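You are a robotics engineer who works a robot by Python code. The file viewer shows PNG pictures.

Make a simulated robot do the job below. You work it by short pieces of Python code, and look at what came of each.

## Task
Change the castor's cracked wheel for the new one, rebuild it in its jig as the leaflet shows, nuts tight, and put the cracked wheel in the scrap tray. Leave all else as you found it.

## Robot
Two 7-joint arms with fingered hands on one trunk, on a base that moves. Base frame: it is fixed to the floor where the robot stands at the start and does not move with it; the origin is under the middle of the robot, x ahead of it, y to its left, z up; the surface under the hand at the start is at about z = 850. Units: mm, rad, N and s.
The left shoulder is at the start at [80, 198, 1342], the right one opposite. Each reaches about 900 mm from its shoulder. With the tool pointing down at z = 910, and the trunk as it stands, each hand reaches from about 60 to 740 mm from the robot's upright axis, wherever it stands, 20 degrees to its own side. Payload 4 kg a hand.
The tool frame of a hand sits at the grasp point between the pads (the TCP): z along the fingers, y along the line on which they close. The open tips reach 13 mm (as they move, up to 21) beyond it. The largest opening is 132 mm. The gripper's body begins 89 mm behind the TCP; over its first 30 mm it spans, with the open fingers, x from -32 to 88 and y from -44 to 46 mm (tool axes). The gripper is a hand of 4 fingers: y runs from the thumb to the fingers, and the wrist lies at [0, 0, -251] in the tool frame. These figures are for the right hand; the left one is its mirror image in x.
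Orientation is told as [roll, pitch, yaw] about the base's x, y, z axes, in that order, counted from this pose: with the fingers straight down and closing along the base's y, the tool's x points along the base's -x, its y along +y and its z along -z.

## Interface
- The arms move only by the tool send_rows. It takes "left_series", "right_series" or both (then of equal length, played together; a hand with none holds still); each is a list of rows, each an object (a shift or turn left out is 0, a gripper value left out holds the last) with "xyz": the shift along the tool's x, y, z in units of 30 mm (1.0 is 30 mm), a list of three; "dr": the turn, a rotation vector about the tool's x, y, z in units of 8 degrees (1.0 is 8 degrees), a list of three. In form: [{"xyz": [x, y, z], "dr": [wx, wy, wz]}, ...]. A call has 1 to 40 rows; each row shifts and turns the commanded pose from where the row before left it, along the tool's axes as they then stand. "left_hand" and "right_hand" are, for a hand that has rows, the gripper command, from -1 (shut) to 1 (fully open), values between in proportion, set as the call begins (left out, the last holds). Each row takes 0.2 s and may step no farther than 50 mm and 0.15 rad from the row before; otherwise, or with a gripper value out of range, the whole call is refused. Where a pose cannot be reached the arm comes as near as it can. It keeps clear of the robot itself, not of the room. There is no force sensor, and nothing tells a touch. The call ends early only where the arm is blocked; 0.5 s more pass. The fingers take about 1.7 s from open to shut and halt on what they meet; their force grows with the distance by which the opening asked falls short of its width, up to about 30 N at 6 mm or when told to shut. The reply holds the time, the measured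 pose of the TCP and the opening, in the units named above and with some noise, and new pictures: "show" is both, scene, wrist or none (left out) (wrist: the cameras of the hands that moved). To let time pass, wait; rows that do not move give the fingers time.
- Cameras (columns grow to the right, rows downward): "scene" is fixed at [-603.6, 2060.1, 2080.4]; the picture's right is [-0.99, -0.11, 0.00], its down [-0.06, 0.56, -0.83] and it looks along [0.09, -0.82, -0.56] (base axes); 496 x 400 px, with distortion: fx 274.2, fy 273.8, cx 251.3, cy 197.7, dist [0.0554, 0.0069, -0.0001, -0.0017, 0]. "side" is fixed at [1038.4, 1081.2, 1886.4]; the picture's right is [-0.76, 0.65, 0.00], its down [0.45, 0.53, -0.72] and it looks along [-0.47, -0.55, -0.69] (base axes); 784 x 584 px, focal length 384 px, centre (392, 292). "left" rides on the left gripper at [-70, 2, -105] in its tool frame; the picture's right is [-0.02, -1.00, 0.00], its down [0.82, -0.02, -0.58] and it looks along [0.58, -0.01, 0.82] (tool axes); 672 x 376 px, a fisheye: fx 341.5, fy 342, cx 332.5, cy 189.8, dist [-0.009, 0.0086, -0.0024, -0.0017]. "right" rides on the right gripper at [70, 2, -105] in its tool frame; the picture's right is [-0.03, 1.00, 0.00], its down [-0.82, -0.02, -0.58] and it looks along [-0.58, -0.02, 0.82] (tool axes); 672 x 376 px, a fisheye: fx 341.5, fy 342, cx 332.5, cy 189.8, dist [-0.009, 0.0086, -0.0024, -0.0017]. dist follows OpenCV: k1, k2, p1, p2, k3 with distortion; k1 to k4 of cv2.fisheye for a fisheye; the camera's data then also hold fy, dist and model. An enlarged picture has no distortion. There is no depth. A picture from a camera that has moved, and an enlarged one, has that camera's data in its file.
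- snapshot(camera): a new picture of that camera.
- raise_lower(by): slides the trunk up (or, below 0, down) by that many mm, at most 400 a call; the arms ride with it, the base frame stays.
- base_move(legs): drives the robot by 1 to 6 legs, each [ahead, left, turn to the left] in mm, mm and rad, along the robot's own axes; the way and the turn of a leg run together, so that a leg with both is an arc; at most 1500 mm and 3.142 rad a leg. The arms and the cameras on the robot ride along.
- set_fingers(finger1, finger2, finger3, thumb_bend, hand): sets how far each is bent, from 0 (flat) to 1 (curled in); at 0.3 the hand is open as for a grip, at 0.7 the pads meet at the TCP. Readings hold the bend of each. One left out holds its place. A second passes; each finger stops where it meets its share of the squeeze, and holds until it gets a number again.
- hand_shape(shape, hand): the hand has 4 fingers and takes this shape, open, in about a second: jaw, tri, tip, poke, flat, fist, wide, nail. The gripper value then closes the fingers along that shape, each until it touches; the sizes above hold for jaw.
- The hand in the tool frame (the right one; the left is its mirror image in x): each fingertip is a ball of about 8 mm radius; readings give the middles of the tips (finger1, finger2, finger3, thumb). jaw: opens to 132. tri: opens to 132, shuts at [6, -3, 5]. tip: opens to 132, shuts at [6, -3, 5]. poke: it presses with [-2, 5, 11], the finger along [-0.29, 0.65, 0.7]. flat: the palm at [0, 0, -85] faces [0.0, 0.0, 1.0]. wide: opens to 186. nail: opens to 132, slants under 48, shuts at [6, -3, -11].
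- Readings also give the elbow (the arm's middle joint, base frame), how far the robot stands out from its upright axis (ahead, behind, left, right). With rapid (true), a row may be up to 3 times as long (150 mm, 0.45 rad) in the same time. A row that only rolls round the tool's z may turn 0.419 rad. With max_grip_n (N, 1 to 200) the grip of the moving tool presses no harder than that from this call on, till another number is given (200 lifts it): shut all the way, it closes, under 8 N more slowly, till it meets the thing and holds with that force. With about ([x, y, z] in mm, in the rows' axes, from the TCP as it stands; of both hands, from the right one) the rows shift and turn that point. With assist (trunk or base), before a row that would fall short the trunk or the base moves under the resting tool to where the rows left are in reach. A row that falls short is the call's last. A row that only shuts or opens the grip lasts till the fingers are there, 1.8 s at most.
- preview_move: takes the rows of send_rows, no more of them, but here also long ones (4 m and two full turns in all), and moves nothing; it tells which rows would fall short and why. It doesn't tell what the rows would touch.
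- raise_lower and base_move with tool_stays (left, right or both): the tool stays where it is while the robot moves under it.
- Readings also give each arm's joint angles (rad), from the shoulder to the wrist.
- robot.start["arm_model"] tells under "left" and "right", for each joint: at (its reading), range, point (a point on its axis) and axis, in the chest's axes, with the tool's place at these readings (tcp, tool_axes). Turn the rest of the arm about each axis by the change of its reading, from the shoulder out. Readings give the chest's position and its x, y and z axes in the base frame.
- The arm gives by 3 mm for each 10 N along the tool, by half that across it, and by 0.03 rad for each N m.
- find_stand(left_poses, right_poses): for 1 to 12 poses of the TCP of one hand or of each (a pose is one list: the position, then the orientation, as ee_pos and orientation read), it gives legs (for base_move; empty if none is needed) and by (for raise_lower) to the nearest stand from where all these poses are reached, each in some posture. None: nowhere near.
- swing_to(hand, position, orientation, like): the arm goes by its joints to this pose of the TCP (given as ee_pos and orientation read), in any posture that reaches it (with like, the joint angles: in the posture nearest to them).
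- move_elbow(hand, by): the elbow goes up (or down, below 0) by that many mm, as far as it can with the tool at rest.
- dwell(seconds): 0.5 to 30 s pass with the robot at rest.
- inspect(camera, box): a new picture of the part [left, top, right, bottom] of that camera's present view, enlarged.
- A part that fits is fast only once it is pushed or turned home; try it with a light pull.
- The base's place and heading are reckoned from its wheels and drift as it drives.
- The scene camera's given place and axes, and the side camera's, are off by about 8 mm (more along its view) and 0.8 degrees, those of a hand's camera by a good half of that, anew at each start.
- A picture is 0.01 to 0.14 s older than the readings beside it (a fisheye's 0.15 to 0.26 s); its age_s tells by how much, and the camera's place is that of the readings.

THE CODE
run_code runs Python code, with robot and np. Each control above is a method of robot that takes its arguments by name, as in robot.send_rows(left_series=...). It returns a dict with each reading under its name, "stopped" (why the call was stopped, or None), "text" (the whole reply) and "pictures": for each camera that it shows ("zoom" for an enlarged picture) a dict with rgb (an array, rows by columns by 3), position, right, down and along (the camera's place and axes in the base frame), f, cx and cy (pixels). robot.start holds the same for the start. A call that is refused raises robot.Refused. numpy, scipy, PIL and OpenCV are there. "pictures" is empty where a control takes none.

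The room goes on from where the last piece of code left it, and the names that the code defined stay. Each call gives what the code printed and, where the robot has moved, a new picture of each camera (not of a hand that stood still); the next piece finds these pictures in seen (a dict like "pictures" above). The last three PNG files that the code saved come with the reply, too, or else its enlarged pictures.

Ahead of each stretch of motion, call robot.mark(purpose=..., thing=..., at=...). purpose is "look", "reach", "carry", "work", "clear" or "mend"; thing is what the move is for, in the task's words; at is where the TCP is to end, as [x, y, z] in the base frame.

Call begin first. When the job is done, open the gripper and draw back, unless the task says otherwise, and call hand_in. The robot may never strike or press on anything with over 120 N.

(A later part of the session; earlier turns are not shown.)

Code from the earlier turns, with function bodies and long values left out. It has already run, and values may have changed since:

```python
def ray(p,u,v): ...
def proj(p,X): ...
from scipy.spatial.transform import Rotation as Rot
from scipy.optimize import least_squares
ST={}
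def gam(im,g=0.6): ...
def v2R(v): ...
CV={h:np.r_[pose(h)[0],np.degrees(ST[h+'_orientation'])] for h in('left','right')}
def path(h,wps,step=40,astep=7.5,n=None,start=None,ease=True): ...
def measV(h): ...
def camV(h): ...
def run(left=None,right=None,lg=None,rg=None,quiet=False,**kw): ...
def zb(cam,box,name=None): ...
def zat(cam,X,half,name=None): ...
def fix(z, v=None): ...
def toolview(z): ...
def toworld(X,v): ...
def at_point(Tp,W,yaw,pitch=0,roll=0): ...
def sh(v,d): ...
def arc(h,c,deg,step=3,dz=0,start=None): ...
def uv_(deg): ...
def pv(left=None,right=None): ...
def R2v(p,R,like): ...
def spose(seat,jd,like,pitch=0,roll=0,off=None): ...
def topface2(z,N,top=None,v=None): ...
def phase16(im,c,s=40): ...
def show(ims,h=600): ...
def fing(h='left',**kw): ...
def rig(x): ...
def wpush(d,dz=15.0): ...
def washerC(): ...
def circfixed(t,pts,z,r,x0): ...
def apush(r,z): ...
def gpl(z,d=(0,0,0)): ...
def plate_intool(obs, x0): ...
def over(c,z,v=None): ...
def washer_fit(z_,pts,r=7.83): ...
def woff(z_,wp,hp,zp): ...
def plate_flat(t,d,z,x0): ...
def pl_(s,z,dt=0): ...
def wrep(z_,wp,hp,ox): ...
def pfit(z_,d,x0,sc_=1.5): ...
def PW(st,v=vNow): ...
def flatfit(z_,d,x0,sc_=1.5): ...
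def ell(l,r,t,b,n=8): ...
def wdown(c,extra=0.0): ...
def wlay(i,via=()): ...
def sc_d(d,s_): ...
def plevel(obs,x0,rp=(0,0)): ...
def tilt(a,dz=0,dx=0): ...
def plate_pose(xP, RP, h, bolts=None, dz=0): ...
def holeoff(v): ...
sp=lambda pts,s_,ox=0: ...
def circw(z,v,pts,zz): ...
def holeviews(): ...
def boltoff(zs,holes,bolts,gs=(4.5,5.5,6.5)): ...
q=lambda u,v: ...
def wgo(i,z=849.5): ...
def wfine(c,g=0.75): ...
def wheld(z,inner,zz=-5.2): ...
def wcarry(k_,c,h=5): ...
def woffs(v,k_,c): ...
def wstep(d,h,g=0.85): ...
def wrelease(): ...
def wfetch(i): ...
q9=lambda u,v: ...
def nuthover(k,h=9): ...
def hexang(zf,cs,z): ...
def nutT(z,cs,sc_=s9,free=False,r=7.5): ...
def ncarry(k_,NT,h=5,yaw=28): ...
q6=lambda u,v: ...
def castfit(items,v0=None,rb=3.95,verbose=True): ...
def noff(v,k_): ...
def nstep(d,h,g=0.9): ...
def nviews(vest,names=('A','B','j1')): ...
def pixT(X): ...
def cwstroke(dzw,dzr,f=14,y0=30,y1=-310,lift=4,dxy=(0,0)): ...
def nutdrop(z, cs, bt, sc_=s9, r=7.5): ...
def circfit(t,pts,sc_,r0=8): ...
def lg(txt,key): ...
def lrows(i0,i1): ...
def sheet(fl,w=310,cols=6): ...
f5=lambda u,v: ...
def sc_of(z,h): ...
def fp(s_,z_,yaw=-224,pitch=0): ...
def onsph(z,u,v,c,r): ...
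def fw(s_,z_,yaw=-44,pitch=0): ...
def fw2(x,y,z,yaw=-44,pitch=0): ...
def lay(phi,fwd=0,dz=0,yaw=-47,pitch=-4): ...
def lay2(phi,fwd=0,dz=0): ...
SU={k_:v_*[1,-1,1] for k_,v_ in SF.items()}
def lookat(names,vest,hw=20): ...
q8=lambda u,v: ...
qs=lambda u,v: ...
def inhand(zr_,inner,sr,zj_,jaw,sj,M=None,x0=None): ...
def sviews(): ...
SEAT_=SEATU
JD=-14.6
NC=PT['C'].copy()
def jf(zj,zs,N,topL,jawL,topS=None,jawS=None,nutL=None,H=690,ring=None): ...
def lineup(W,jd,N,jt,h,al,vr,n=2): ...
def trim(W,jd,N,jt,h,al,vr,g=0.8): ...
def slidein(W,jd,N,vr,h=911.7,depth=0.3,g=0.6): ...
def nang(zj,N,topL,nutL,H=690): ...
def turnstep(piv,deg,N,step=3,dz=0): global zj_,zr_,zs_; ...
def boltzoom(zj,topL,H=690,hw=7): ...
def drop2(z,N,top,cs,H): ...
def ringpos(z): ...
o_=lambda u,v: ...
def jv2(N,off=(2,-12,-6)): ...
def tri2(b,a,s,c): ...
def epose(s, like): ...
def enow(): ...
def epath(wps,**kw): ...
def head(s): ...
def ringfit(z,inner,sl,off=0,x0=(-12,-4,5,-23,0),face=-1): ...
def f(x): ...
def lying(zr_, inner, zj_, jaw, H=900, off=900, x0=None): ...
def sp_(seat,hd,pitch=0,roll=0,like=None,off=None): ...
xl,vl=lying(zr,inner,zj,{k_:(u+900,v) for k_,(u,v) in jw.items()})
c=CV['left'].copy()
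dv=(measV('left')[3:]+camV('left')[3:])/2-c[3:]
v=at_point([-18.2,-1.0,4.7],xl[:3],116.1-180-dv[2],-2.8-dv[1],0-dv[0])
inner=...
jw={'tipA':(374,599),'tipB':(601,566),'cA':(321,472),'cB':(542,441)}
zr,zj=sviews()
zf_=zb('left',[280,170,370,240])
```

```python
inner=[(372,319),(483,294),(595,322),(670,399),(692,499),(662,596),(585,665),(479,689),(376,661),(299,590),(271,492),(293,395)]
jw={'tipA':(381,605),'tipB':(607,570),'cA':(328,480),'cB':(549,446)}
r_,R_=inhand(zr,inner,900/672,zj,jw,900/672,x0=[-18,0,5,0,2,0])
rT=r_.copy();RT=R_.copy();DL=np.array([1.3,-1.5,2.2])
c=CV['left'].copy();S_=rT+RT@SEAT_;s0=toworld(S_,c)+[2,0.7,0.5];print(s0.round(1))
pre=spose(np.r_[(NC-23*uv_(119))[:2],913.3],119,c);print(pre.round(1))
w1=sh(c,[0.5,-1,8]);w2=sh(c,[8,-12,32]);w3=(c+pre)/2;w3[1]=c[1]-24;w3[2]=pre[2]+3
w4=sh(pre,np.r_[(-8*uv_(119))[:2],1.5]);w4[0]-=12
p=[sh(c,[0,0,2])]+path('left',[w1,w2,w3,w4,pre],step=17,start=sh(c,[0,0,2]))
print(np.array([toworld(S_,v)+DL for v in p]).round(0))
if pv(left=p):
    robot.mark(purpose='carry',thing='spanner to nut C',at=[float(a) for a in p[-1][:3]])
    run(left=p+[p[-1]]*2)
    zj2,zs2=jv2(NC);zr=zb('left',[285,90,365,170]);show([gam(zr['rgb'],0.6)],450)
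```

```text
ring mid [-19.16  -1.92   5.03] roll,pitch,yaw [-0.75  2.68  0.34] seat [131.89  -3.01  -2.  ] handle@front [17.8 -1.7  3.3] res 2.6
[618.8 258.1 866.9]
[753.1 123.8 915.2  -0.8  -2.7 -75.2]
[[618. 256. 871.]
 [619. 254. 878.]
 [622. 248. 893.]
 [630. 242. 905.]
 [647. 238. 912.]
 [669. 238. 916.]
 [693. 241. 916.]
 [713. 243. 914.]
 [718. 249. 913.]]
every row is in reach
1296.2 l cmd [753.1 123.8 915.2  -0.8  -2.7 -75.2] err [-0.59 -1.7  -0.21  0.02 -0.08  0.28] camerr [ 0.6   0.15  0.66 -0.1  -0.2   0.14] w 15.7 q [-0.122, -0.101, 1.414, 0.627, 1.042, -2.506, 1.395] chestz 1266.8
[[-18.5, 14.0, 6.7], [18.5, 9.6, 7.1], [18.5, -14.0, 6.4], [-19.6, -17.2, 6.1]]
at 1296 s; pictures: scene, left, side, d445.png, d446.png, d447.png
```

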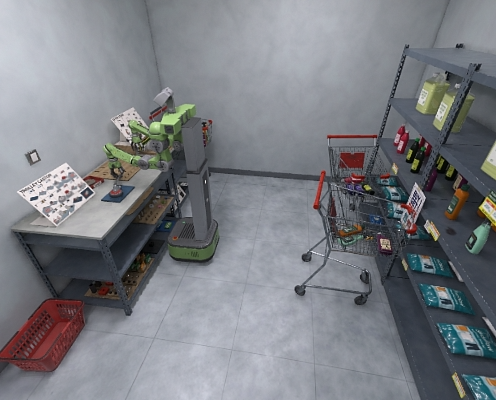

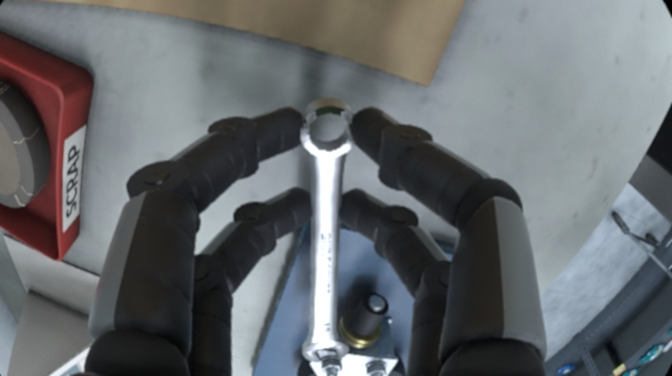

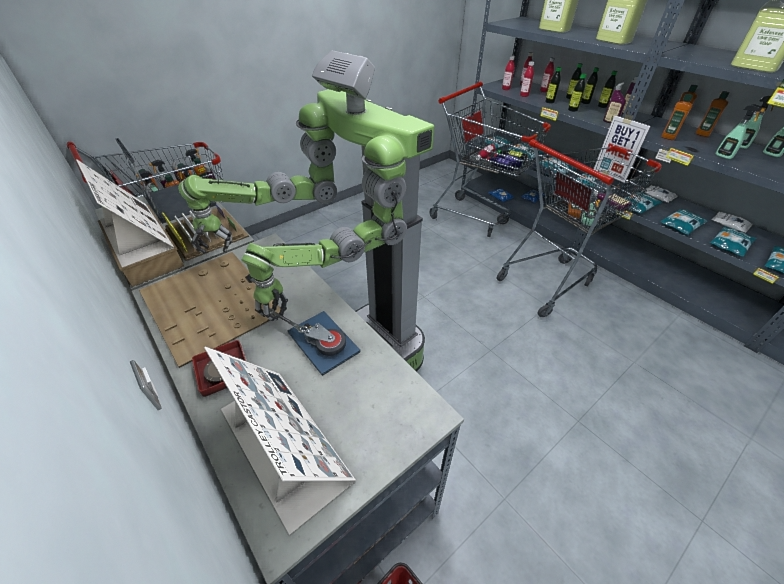

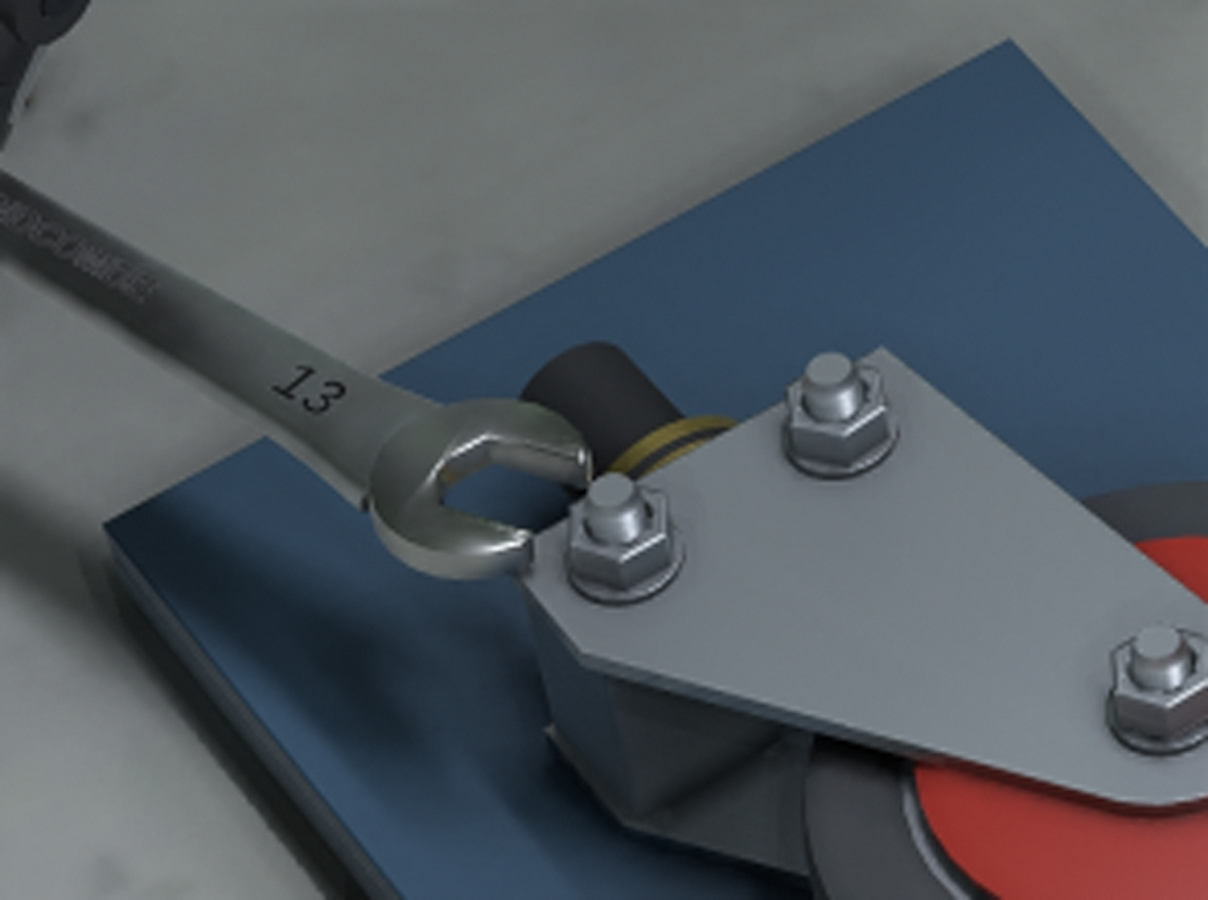

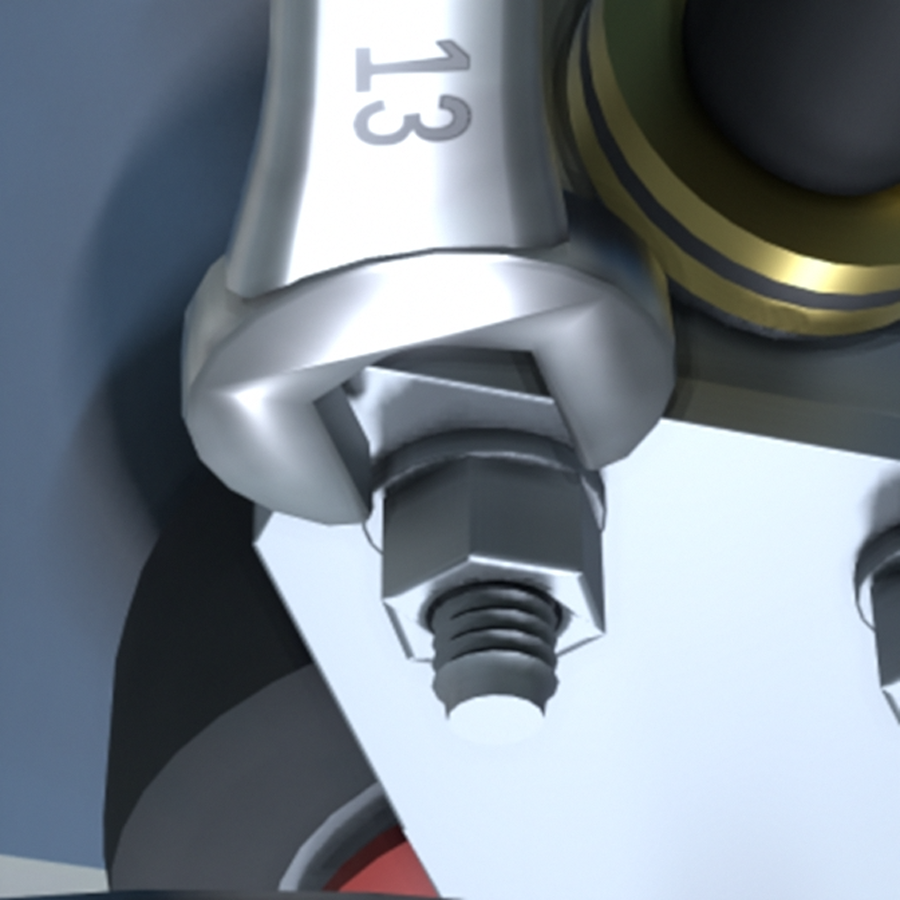

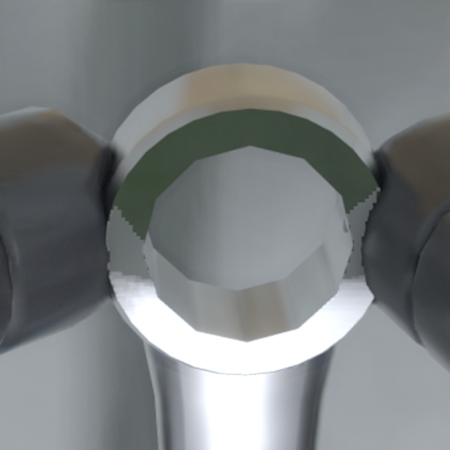

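```python
JLc={'tipA':(362,521),'tipB':(593,470),'cA':(314,401),'cB':(530,353)}
W,jd_,vr=jf(zj2,zs2,NC,(496,720),JLc,o_(610,495),{'tipA':o_(528,533),'tipB':o_(583,452),'cA':o_(438,505),'cB':o_(487,438)},[(384,600),(471,558),(580,572),(605,632)],H=900)
def jroll(zj,jaw,H=900):
    # roll of the jaw in the hand from the two inner corners and the two tips
    t=toolview(zj);sl=H/672
    def f(x):
        R=Rot.from_euler('xyz',[180+x[0],x[1],x[2]],degrees=True).as_matrix();p=rT+[x[3],0,0]
        return np.r_[np.concatenate([np.cross(p+R@SU[k_]-t['position'],ray(t,u/sl,v/sl))/0.2 for k_,(u,v) in jaw.items()]),x[3]/0.5]
    r=least_squares(f,[0,2,0,0]);print('in hand roll,pitch,yaw',r.x.round(2),'res',np.abs(r.fun).max().round(1));return r.x
jroll(zj2,JLc)
```

```text
anchor side [-0.5 -0.3  0.4]
hand d [ 0.9 -0.1  0.9] spanner rpy [ -4.7   0.8 105.1] res 5.1
seat [716.  250.  909.8] jd 119.7 along -21.2 lat 1.4
nut (np.float64(914.17), np.float64(59.3), np.float64(2.1))
in hand roll,pitch,yaw [-6.28  1.96  0.07  0.25] res 2.0
at 1296 s; pictures: none, as the robot has not moved
```

```python
def lineup2(W,jd,rp,N,jt,h,al,vr,g=0.85):
    c=CV['left'].copy();off=vr[:3]-c[:3];piv=W-off;hd=jd+JD
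    Rn=Rot.from_euler('xyz',[rp[0],rp[1],hd],degrees=True).as_matrix();Rt=Rot.from_euler('z',jt+JD,degrees=True).as_matrix();D=Rt@Rn.T
    lat=(W-N)@uv_(jt+90);tgt=np.r_[N[:2],h]+al*uv_(jt)+(1-g)*lat*uv_(jt+90)
    v=R2v(tgt-off+D@(c[:3]-piv),D@v2R(c),c);m=(c+v)/2;a=(tgt-W)@uv_(jt);m[:3]+=0.25*(v[:3]-c[:3])-0.4*a*uv_(jt)
    return [m,v]
p=lineup2(W,jd_,(-5.3,0.6),NC,119.3,912.0,-18.5,vr);print(np.round(p,1))
robot.mark(purpose='work',thing='spanner onto nut C',at=[float(a) for a in p[-1][:3]])
run(left=p+[p[-1]]*2);zj2,zs2=jv2(NC)
```

```text
[[753.  124.9 915.6  -3.4  -2.4 -75.3]
 [752.2 126.5 915.7  -6.1  -2.1 -75.4]]
1297.2 l cmd [752.2 126.5 915.7  -6.1  -2.1 -75.4] err [ 0.07 -0.51  0.81  0.23 -0.08  0.02] camerr [ 2.26 -1.34  0.91  0.06 -0.09  0.03] w 15.7 q [-0.101, 0.005, 1.41, 0.468, 1.121, -2.574, 1.428] chestz 1266.8
[[-18.5, 14.0, 6.7], [18.5, 9.6, 7.1], [18.5, -14.0, 6.4], [-19.6, -17.2, 6.1]]
at 1297 s; pictures: scene, left, side, d448.png, d449.png
```

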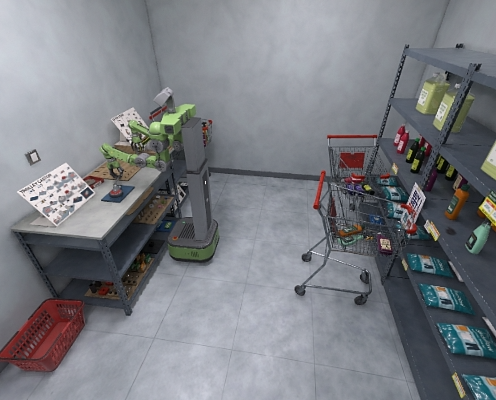

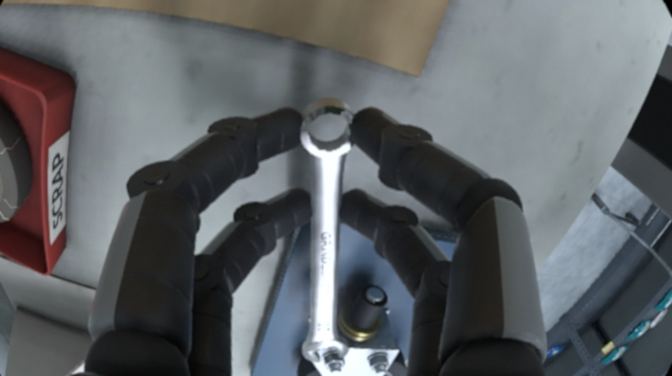

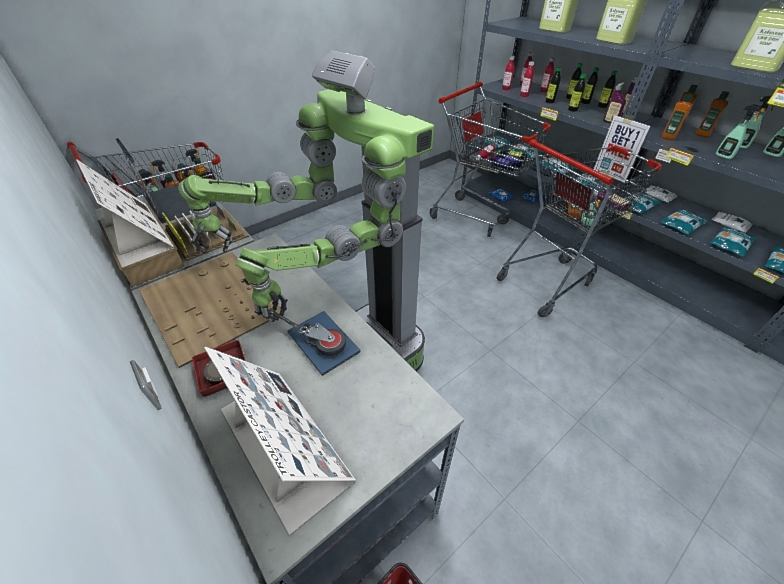

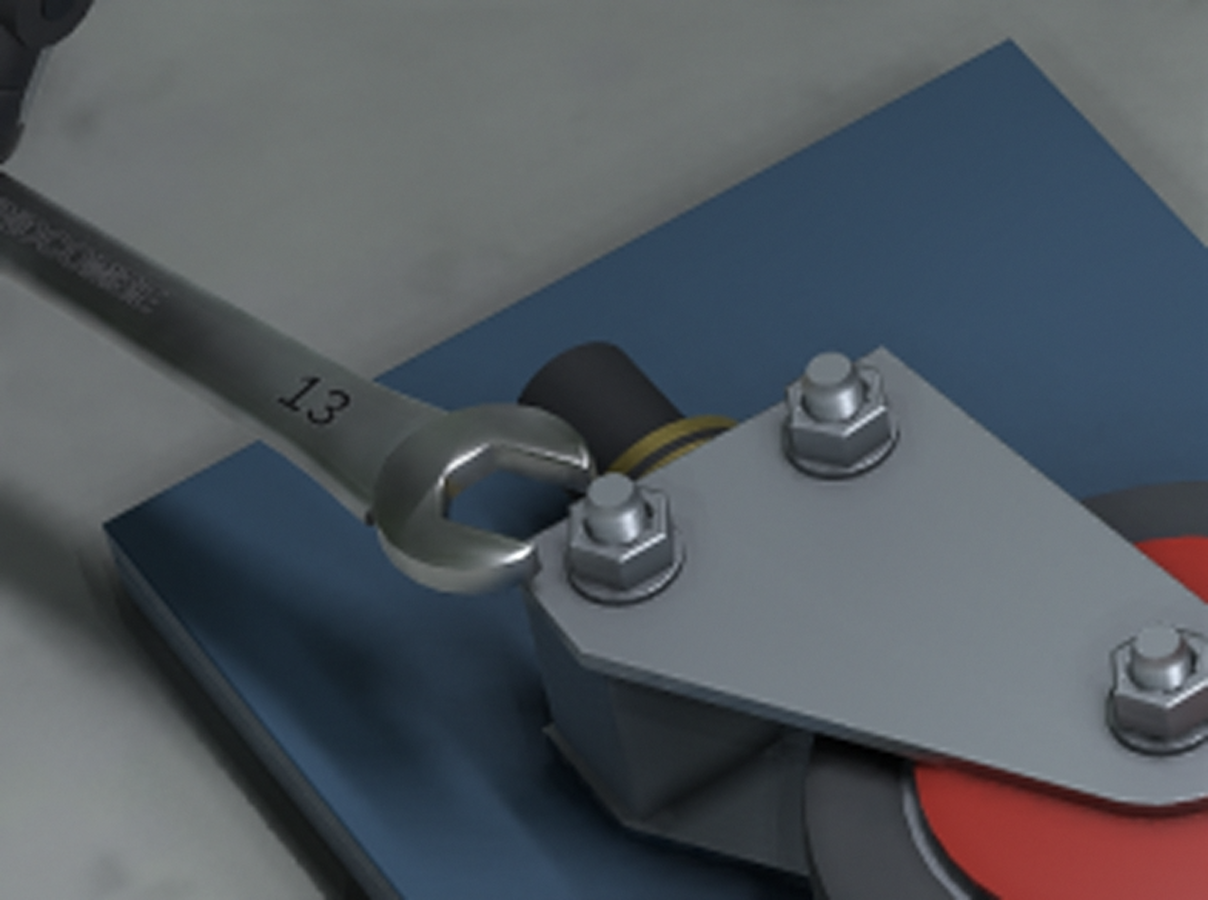

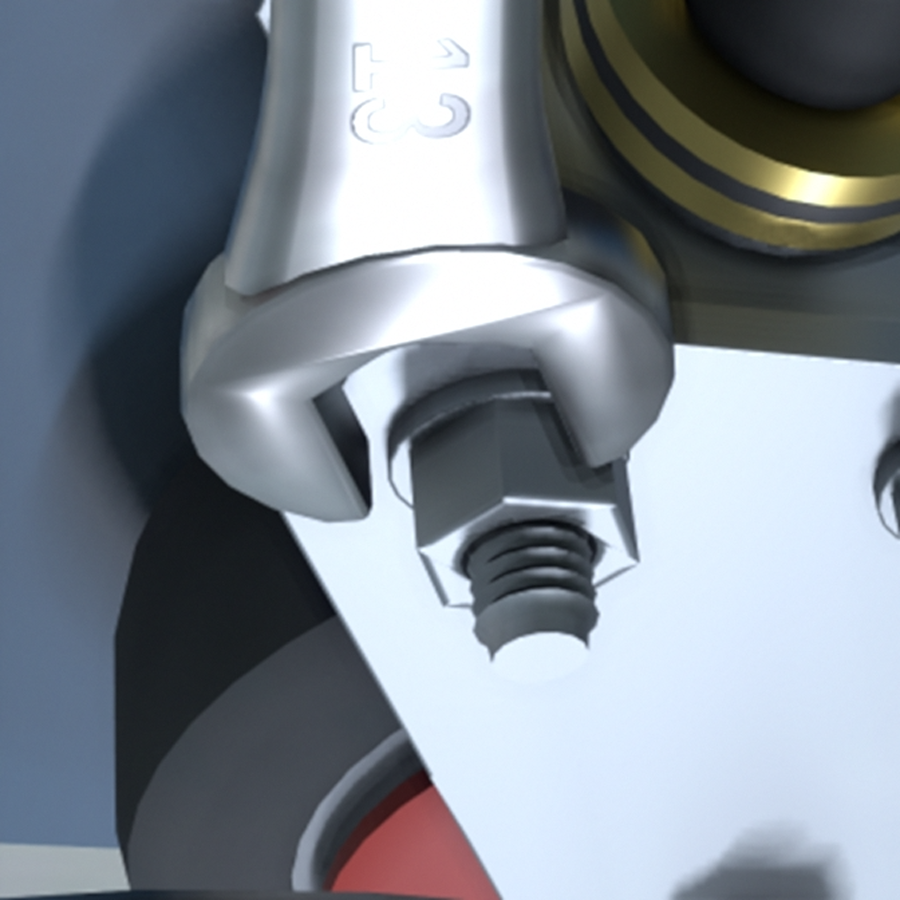

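```python
DL=np.array([1,-0.5,1.])
JLc={'tipA':(361,517),'tipB':(592,466),'cA':(313,399),'cB':(529,350)}
W,jd_,vr=jf(zj2,zs2,NC,(540,657),JLc,o_(610,495),{'tipA':o_(533,543),'tipB':o_(587,455),'cA':o_(443,516),'cB':o_(492,445)},[(419,551),(504,502),(613,505),(639,562)],H=900)
bz=boltzoom if False else None
```

```text
anchor side [-0.5 -0.3  0.4]
hand d [1.8 0.  0.2] spanner rpy [ -0.3   0.3 104.5] res 6.3
seat [717.  253.2 911.2] jd 119.1 along -19.0 lat -1.3
nut (np.float64(914.3), np.float64(59.5), np.float64(2.1))
at 1297 s; pictures: none, as the robot has not moved
```

```python
def bphase(zj,top,N,H=900):
    z=boltzoom(zj,top,H);im=topface2(z,N,top=(336,336) if False else None) if False else None
    return z
p=slidein(W,jd_,NC,vr,h=911.9,depth=0.0,g=0.6)
robot.mark(purpose='work',thing='spanner onto nut C',at=[float(a) for a in p[-1][:3]])
run(left=p+[p[-1]]*2)
def jv3(N):
    zs=zat('side',N+np.array([2,-8,-6]),9);zj=zb('left',[300,336,356,376]);zr=zb('left',[285,90,365,170])
    show([zs['rgb'][90:500,140:640],gam(zr['rgb'],0.6)],520);show([zj['rgb']],900);print(ST['left_fingertips']);return zj,zs,zr
zj2,zs2,zr_=jv3(NC)
```

```text
1298.9 l cmd [742.3 142.7 916.1  -6.1  -2.1 -75.4] err [ 0.56 -2.83 -0.6   0.23 -0.08 -0.09] camerr [ 0.93 -1.86 -0.85  0.19 -0.28  0.07] w 15.7 q [-0.07, -0.065, 1.466, 0.487, 1.133, -2.59, 1.408] chestz 1265.6
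[[-18.2, 13.0, 5.8], [18.5, 9.6, 7.1], [18.5, -14.0, 6.4], [-19.6, -17.2, 6.1]]
at 1299 s; pictures: scene, left, side, d450.png, d451.png
```

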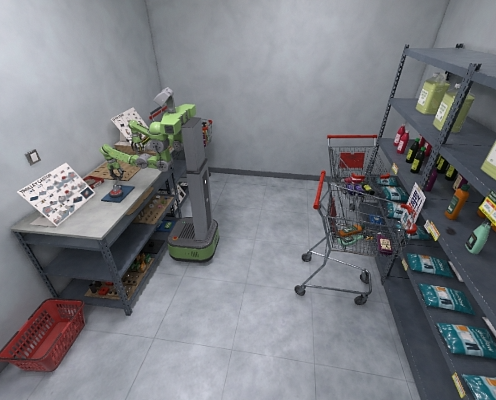

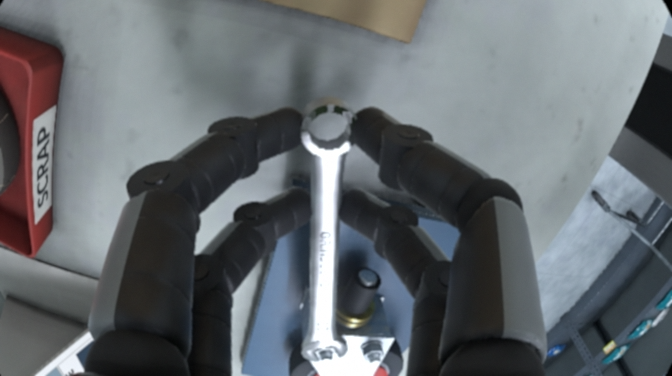

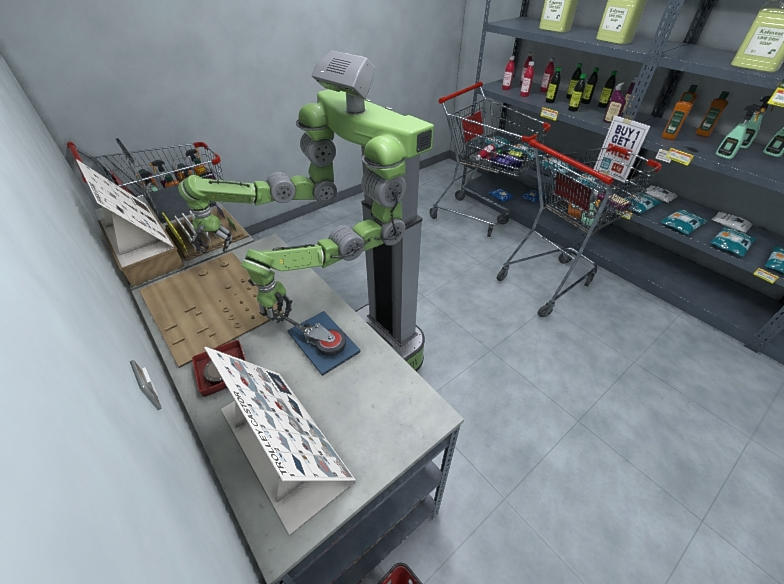

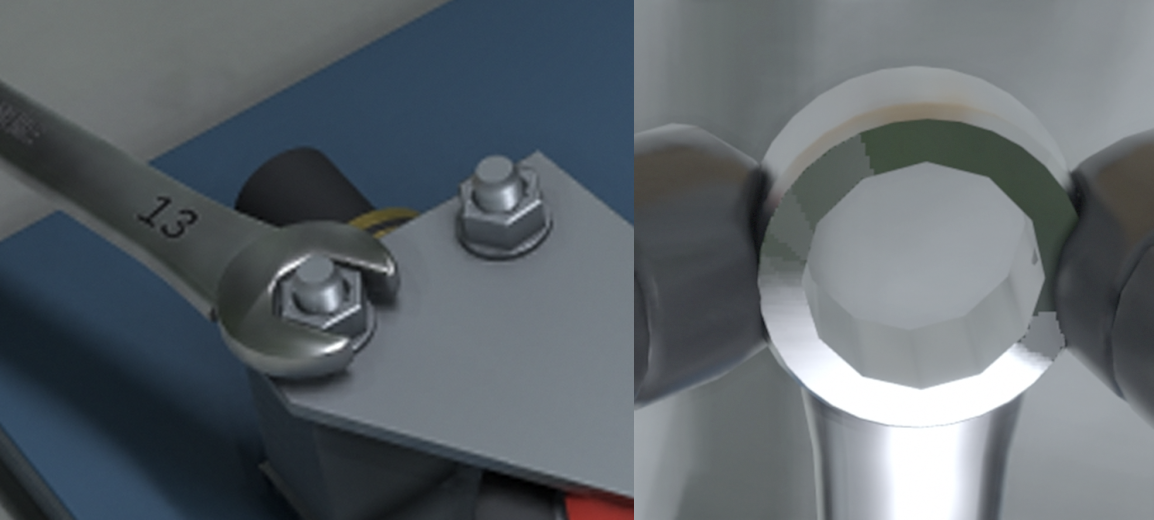

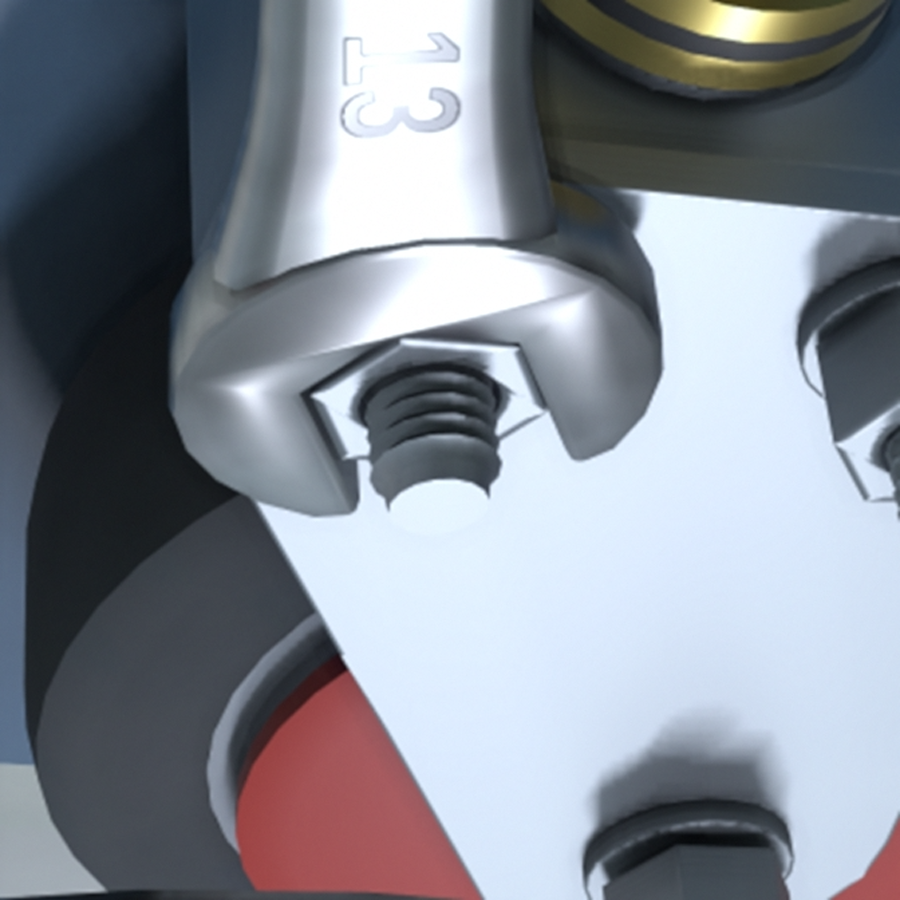

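```python
zA=zb('left',[325,362,365,376]);zB=zb('left',[355,330,395,370]);show([zA['rgb'],zB['rgb']],900)
r=nang(zj2,NC,(440,506),[(309,395),(402,339),(517,346),(546,411)],H=900)
drop2(zj2,NC,(440,506),[(309,395),(402,339),(517,346),(546,411)],900)
```

```text
nut z, angle, res 914.13 59.7 2.5
drop 6.24 ang 59.3 range 226.4 224.1 res 2.2
at 1299 s; pictures: d452.png
```

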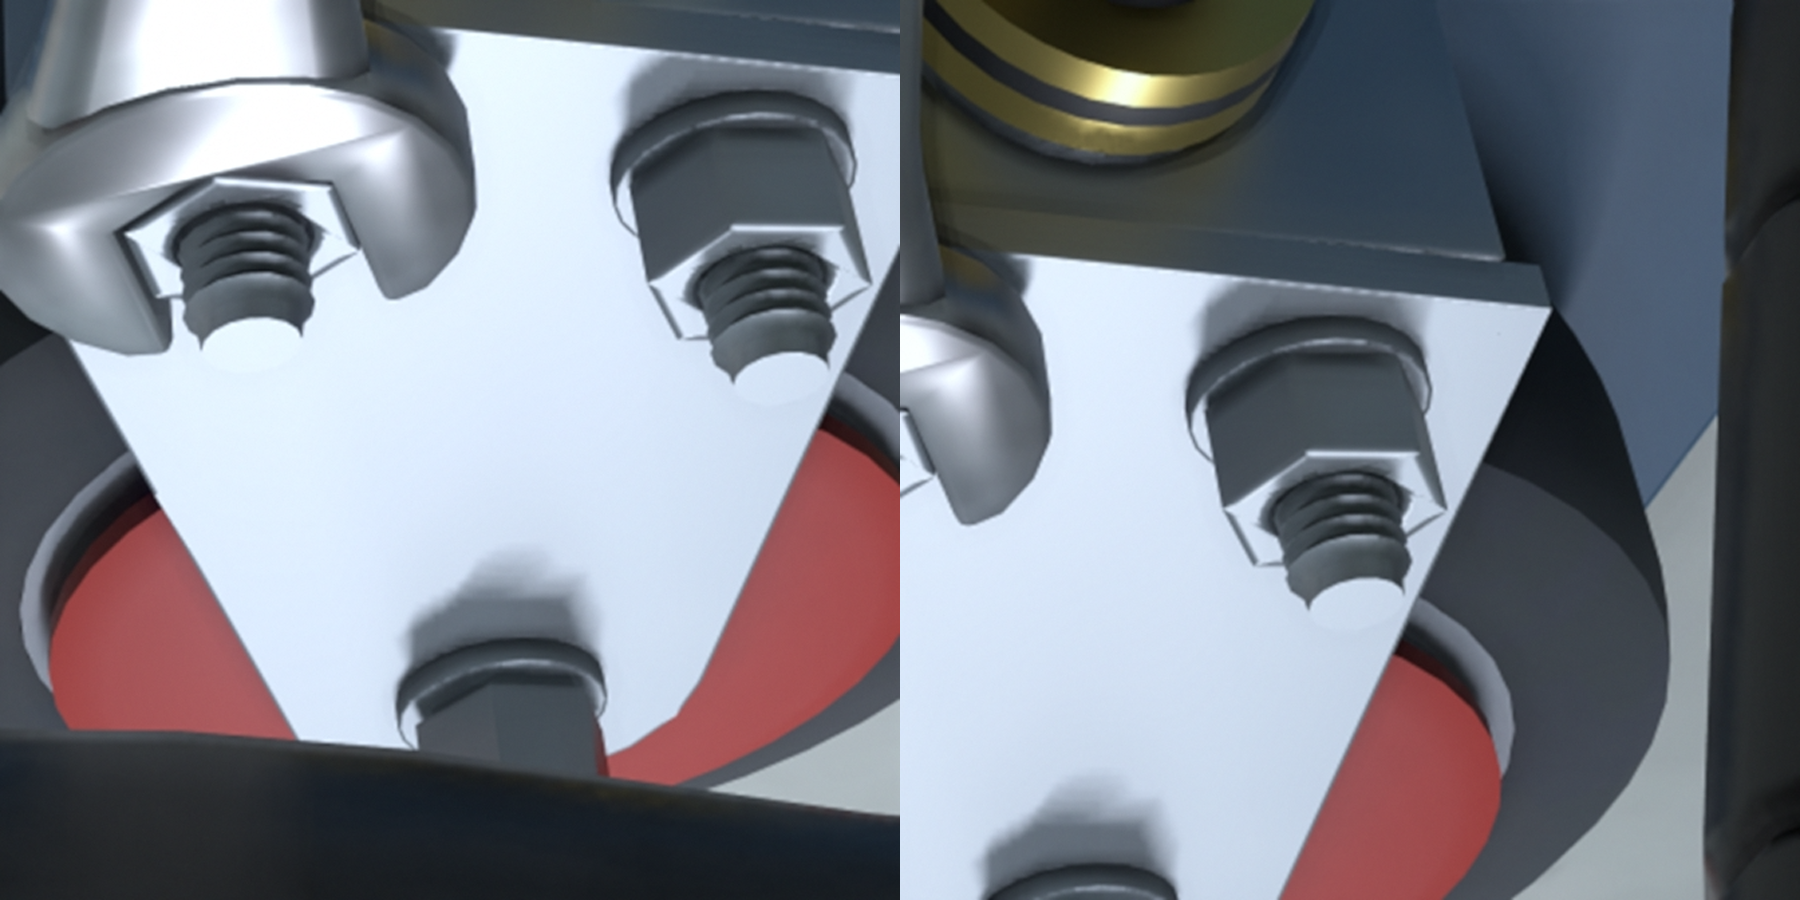

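```python
def seatcmd(zj,top,N,H=900):
    # the nut's axis in the commanded frame, from the bolt's top in the wrist picture
    t=toolview(zj);sl=H/672;d=ray(t,top[0]/sl,top[1]/sl)
    c=CV['left'];R=v2R(c);St=rT+RT@SEAT_;up=R.T@np.array([0,0,1.]);top_t=St+up*(N[2]-911.6)
    Pq=t['position']+d*((top_t-t['position'])@d);print('bolt top in tool',Pq.round(1),'model',top_t.round(1));return toworld(Pq,c)
x_=jroll(zj2,{'tipA':(350,512),'tipB':(580,460),'cA':(302,393),'cB':(519,343)});RT=Rot.from_euler('xyz',[180+x_[0],x_[1],x_[2]],degrees=True).as_matrix()
pivC=seatcmd(zj2,(440,506),NC);print((NC-pivC).round(1))
def tstep(piv,deg,N,step=3,dz=0):
    global zj2,zs2,zr_
    p=arc('left',piv,deg,step,dz=dz);run(left=p+[p[-1]]*2);zj2,zs2,zr_=jv3(N)
robot.mark(purpose='work',thing='nut C (tighten with the spanner)',at=[float(a) for a in arc('left',pivC,-7,99)[-1][:3]])
tstep(pivC,-7,NC,2.4,dz=0.5)
```

```text
in hand roll,pitch,yaw [-6.82  1.77  0.36  0.22] res 2.1
bolt top in tool [131.9  -4.3  -8.7] model [131.7  -3.9  -8.1]
[ 0.9 -0.7  0. ]
1300.0 l cmd [726.6 139.2 916.6  -6.1  -2.1 -82.4] err [ 1.52 -0.53  1.5   0.06 -0.26  0.2 ] camerr [ 0.75 -1.24  0.88 -0.   -0.29  0.3 ] w 15.7 q [-0.084, -0.141, 1.527, 0.511, 1.161, -2.634, 1.34] chestz 1265.6
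[[-18.2, 13.0, 5.8], [18.3, 10.9, 7.3], [18.5, -14.0, 6.4], [-19.6, -17.2, 6.1]]
at 1300 s; pictures: scene, left, side, d453.png, d454.png
```

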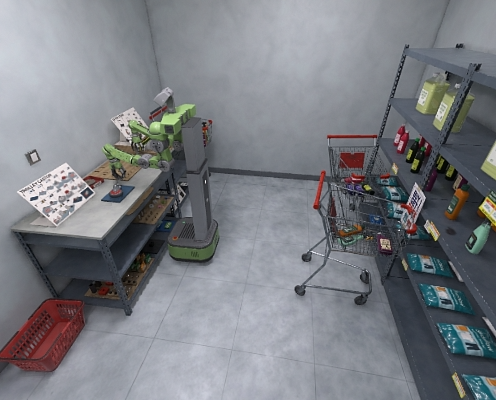

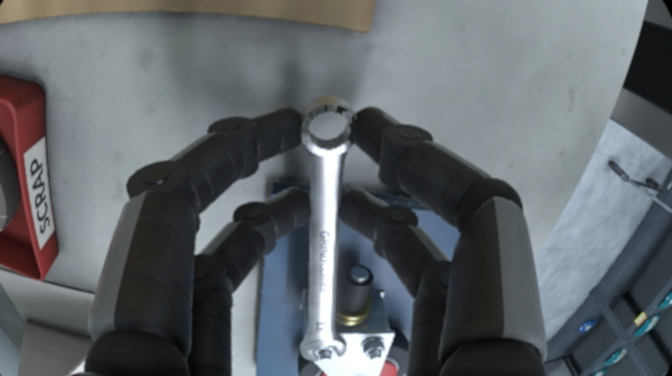

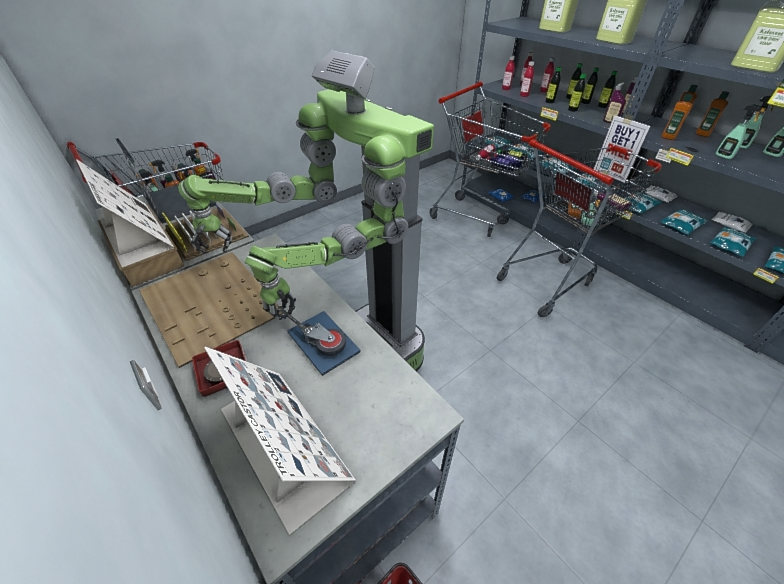

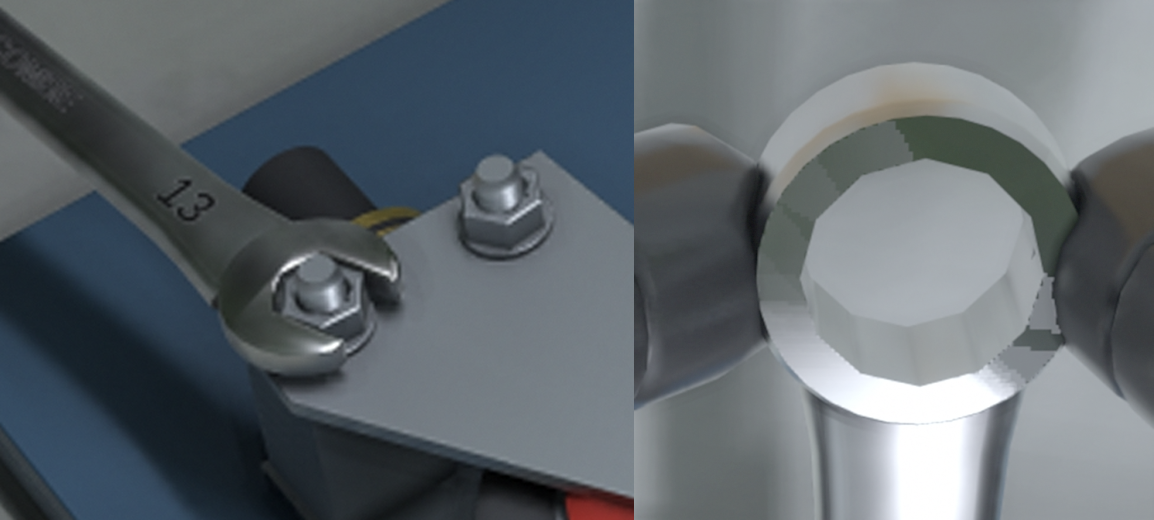

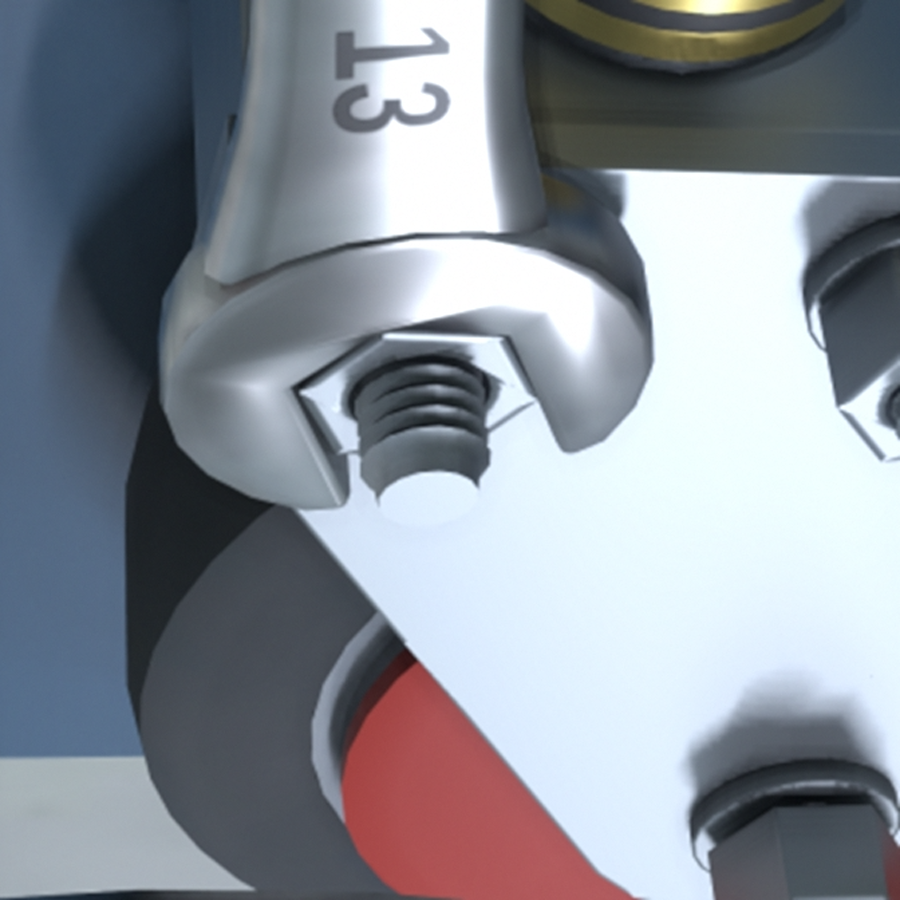

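```python
cs=[(299,391),(386,334),(504,338),(535,402)]
r=nang(zj2,NC,(429,498),cs,H=900);drop2(zj2,NC,(429,498),cs,900)
def bph(zj,top,N):
    z=boltzoom(zj,top,900);show([z['rgb']],672);return z
zb_=bph(zj2,(429,498),NC)
```

```text
nut z, angle, res 914.21 54.8 3.0
drop 6.22 ang 54.4 range 227.7 224.5 res 1.4
at 1300 s; pictures: d455.png
```

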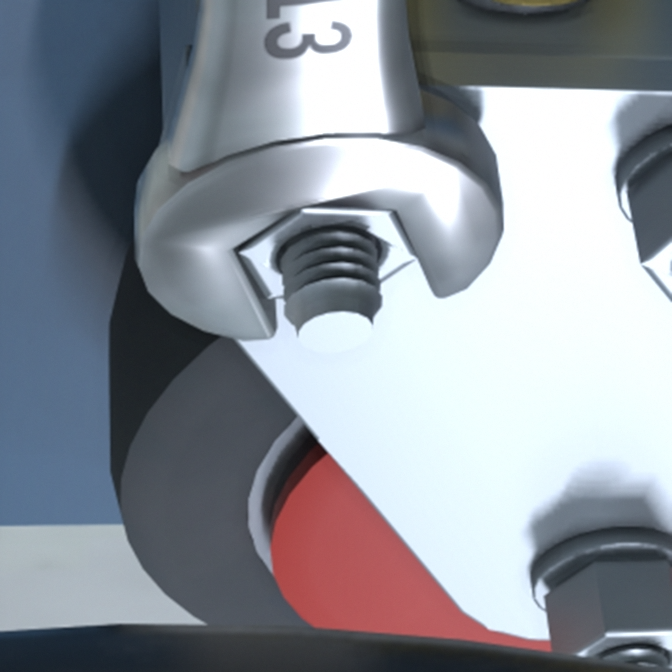

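```python
robot.mark(purpose='work',thing='nut C (tighten with the spanner)',at=[float(a) for a in arc('left',pivC,-9,99)[-1][:3]])
tstep(pivC,-9,NC,2.3)
```

```text
1301.3 l cmd [705.9 137.6 916.6  -6.1  -2.1 -91.4] err [ 1.8  -2.49  0.8   0.06 -0.14  0.04] camerr [ 3.19 -1.55  0.44 -0.   -0.33  0.04] w 15.8 q [-0.101, -0.239, 1.587, 0.56, 1.189, -2.683, 1.234] chestz 1265.6
[[-17.8, 14.5, 5.9], [18.3, 10.9, 7.3], [18.5, -14.0, 6.4], [-19.6, -17.2, 6.1]]
at 1301 s; pictures: scene, left, side, d456.png, d457.png
```

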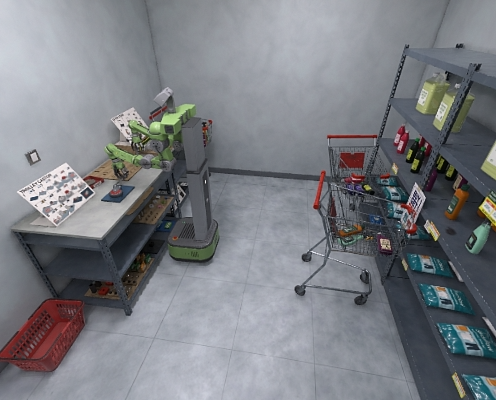

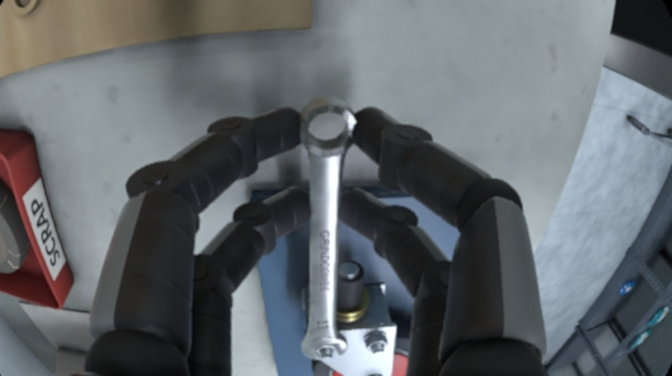

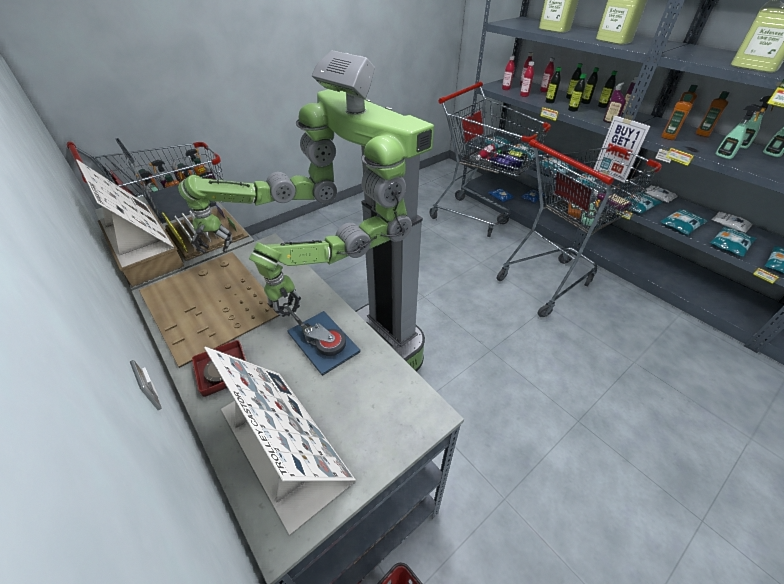

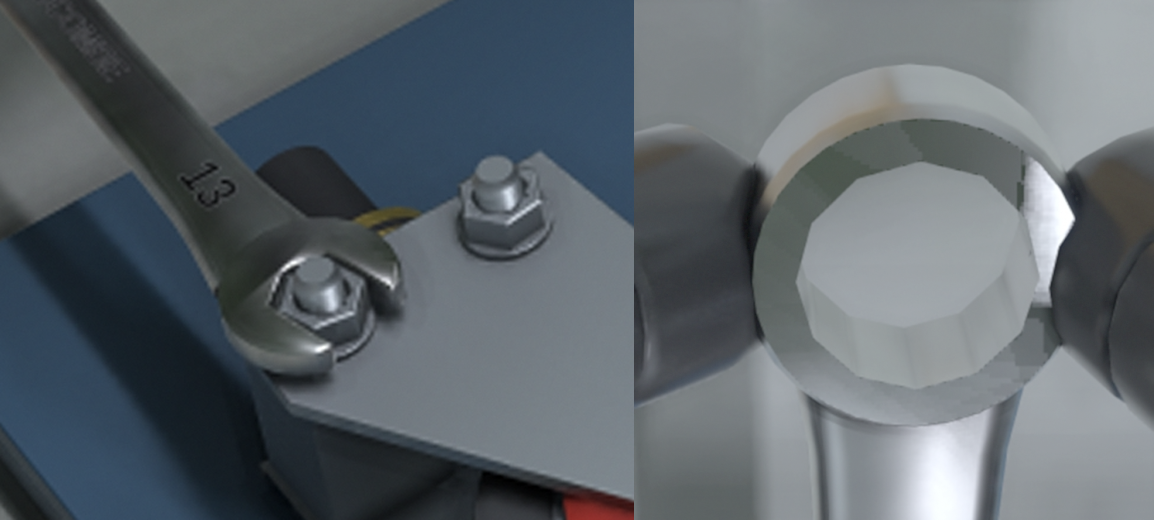

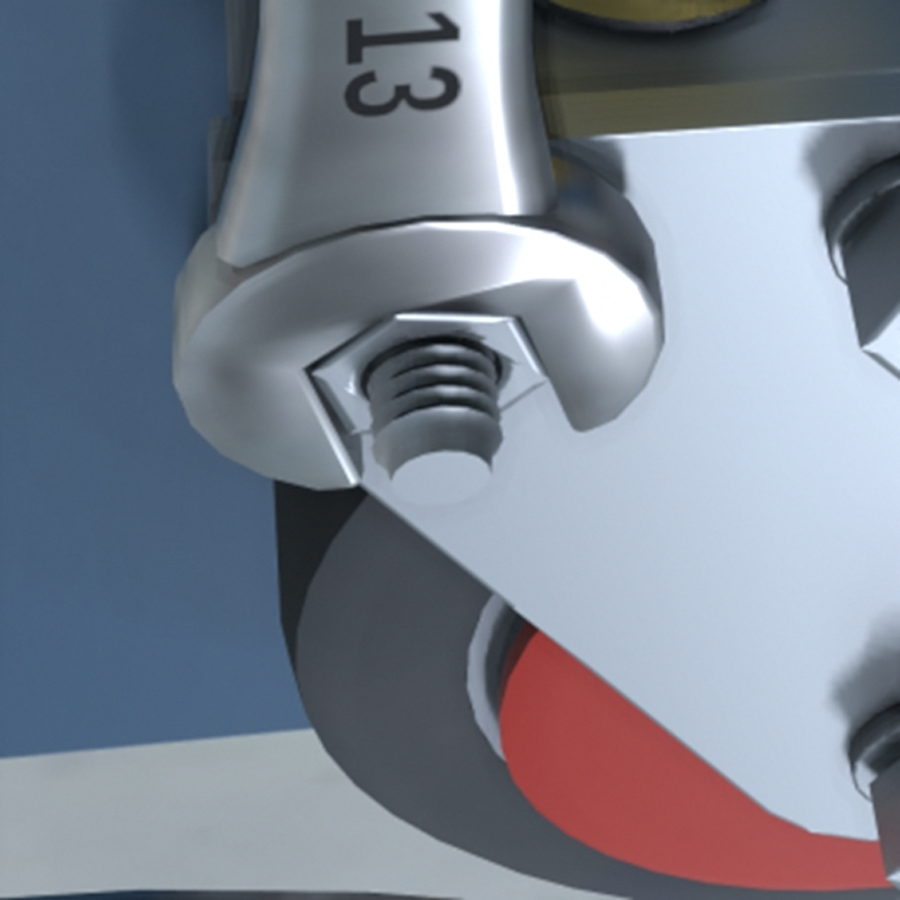

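```python
cs=[(309,373),(396,316),(512,317),(544,381)]
r=nang(zj2,NC,(441,478),cs,H=900);drop2(zj2,NC,(441,478),cs,900)
def bph(zj,top,N,H=900,n=3,disp=True):
    z0=boltzoom(zj,top,H);t=toolview(zj);X=t['position']+225*ray(t,top[0]*672/H,top[1]*672/H)
    ims=[]
    for i in range(n):
        z=z0 if i==0 else boltzoom(zj,top,H)
        tp=proj(toolview(z),X);zf=fix(z,np.r_[CV['left'][:3]+DL,(measV('left')[3:]+camV('left')[3:])/2]);ims.append(topface2(zf,N,top=tp).astype(float))
    im=np.mean(ims,0);res=phase16(im,(240,240));print('bolt phase',res)
    lo,hi=np.percentile(im,[35,99.5]);im2=np.clip((im-lo)/(hi-lo)*255,0,255).astype(np.uint8)
    if disp: show([im.astype(np.uint8),im2],480)
    return res
bph(zj2,(441,478),NC)
```

```text
nut z, angle, res 914.19 47.0 5.2
drop 6.3 ang 46.7 range 229.5 224.8 res 3.2
bolt phase (np.float64(0.39), np.float64(21.0), array([242., 241.]))
at 1301 s; pictures: d458.png
```

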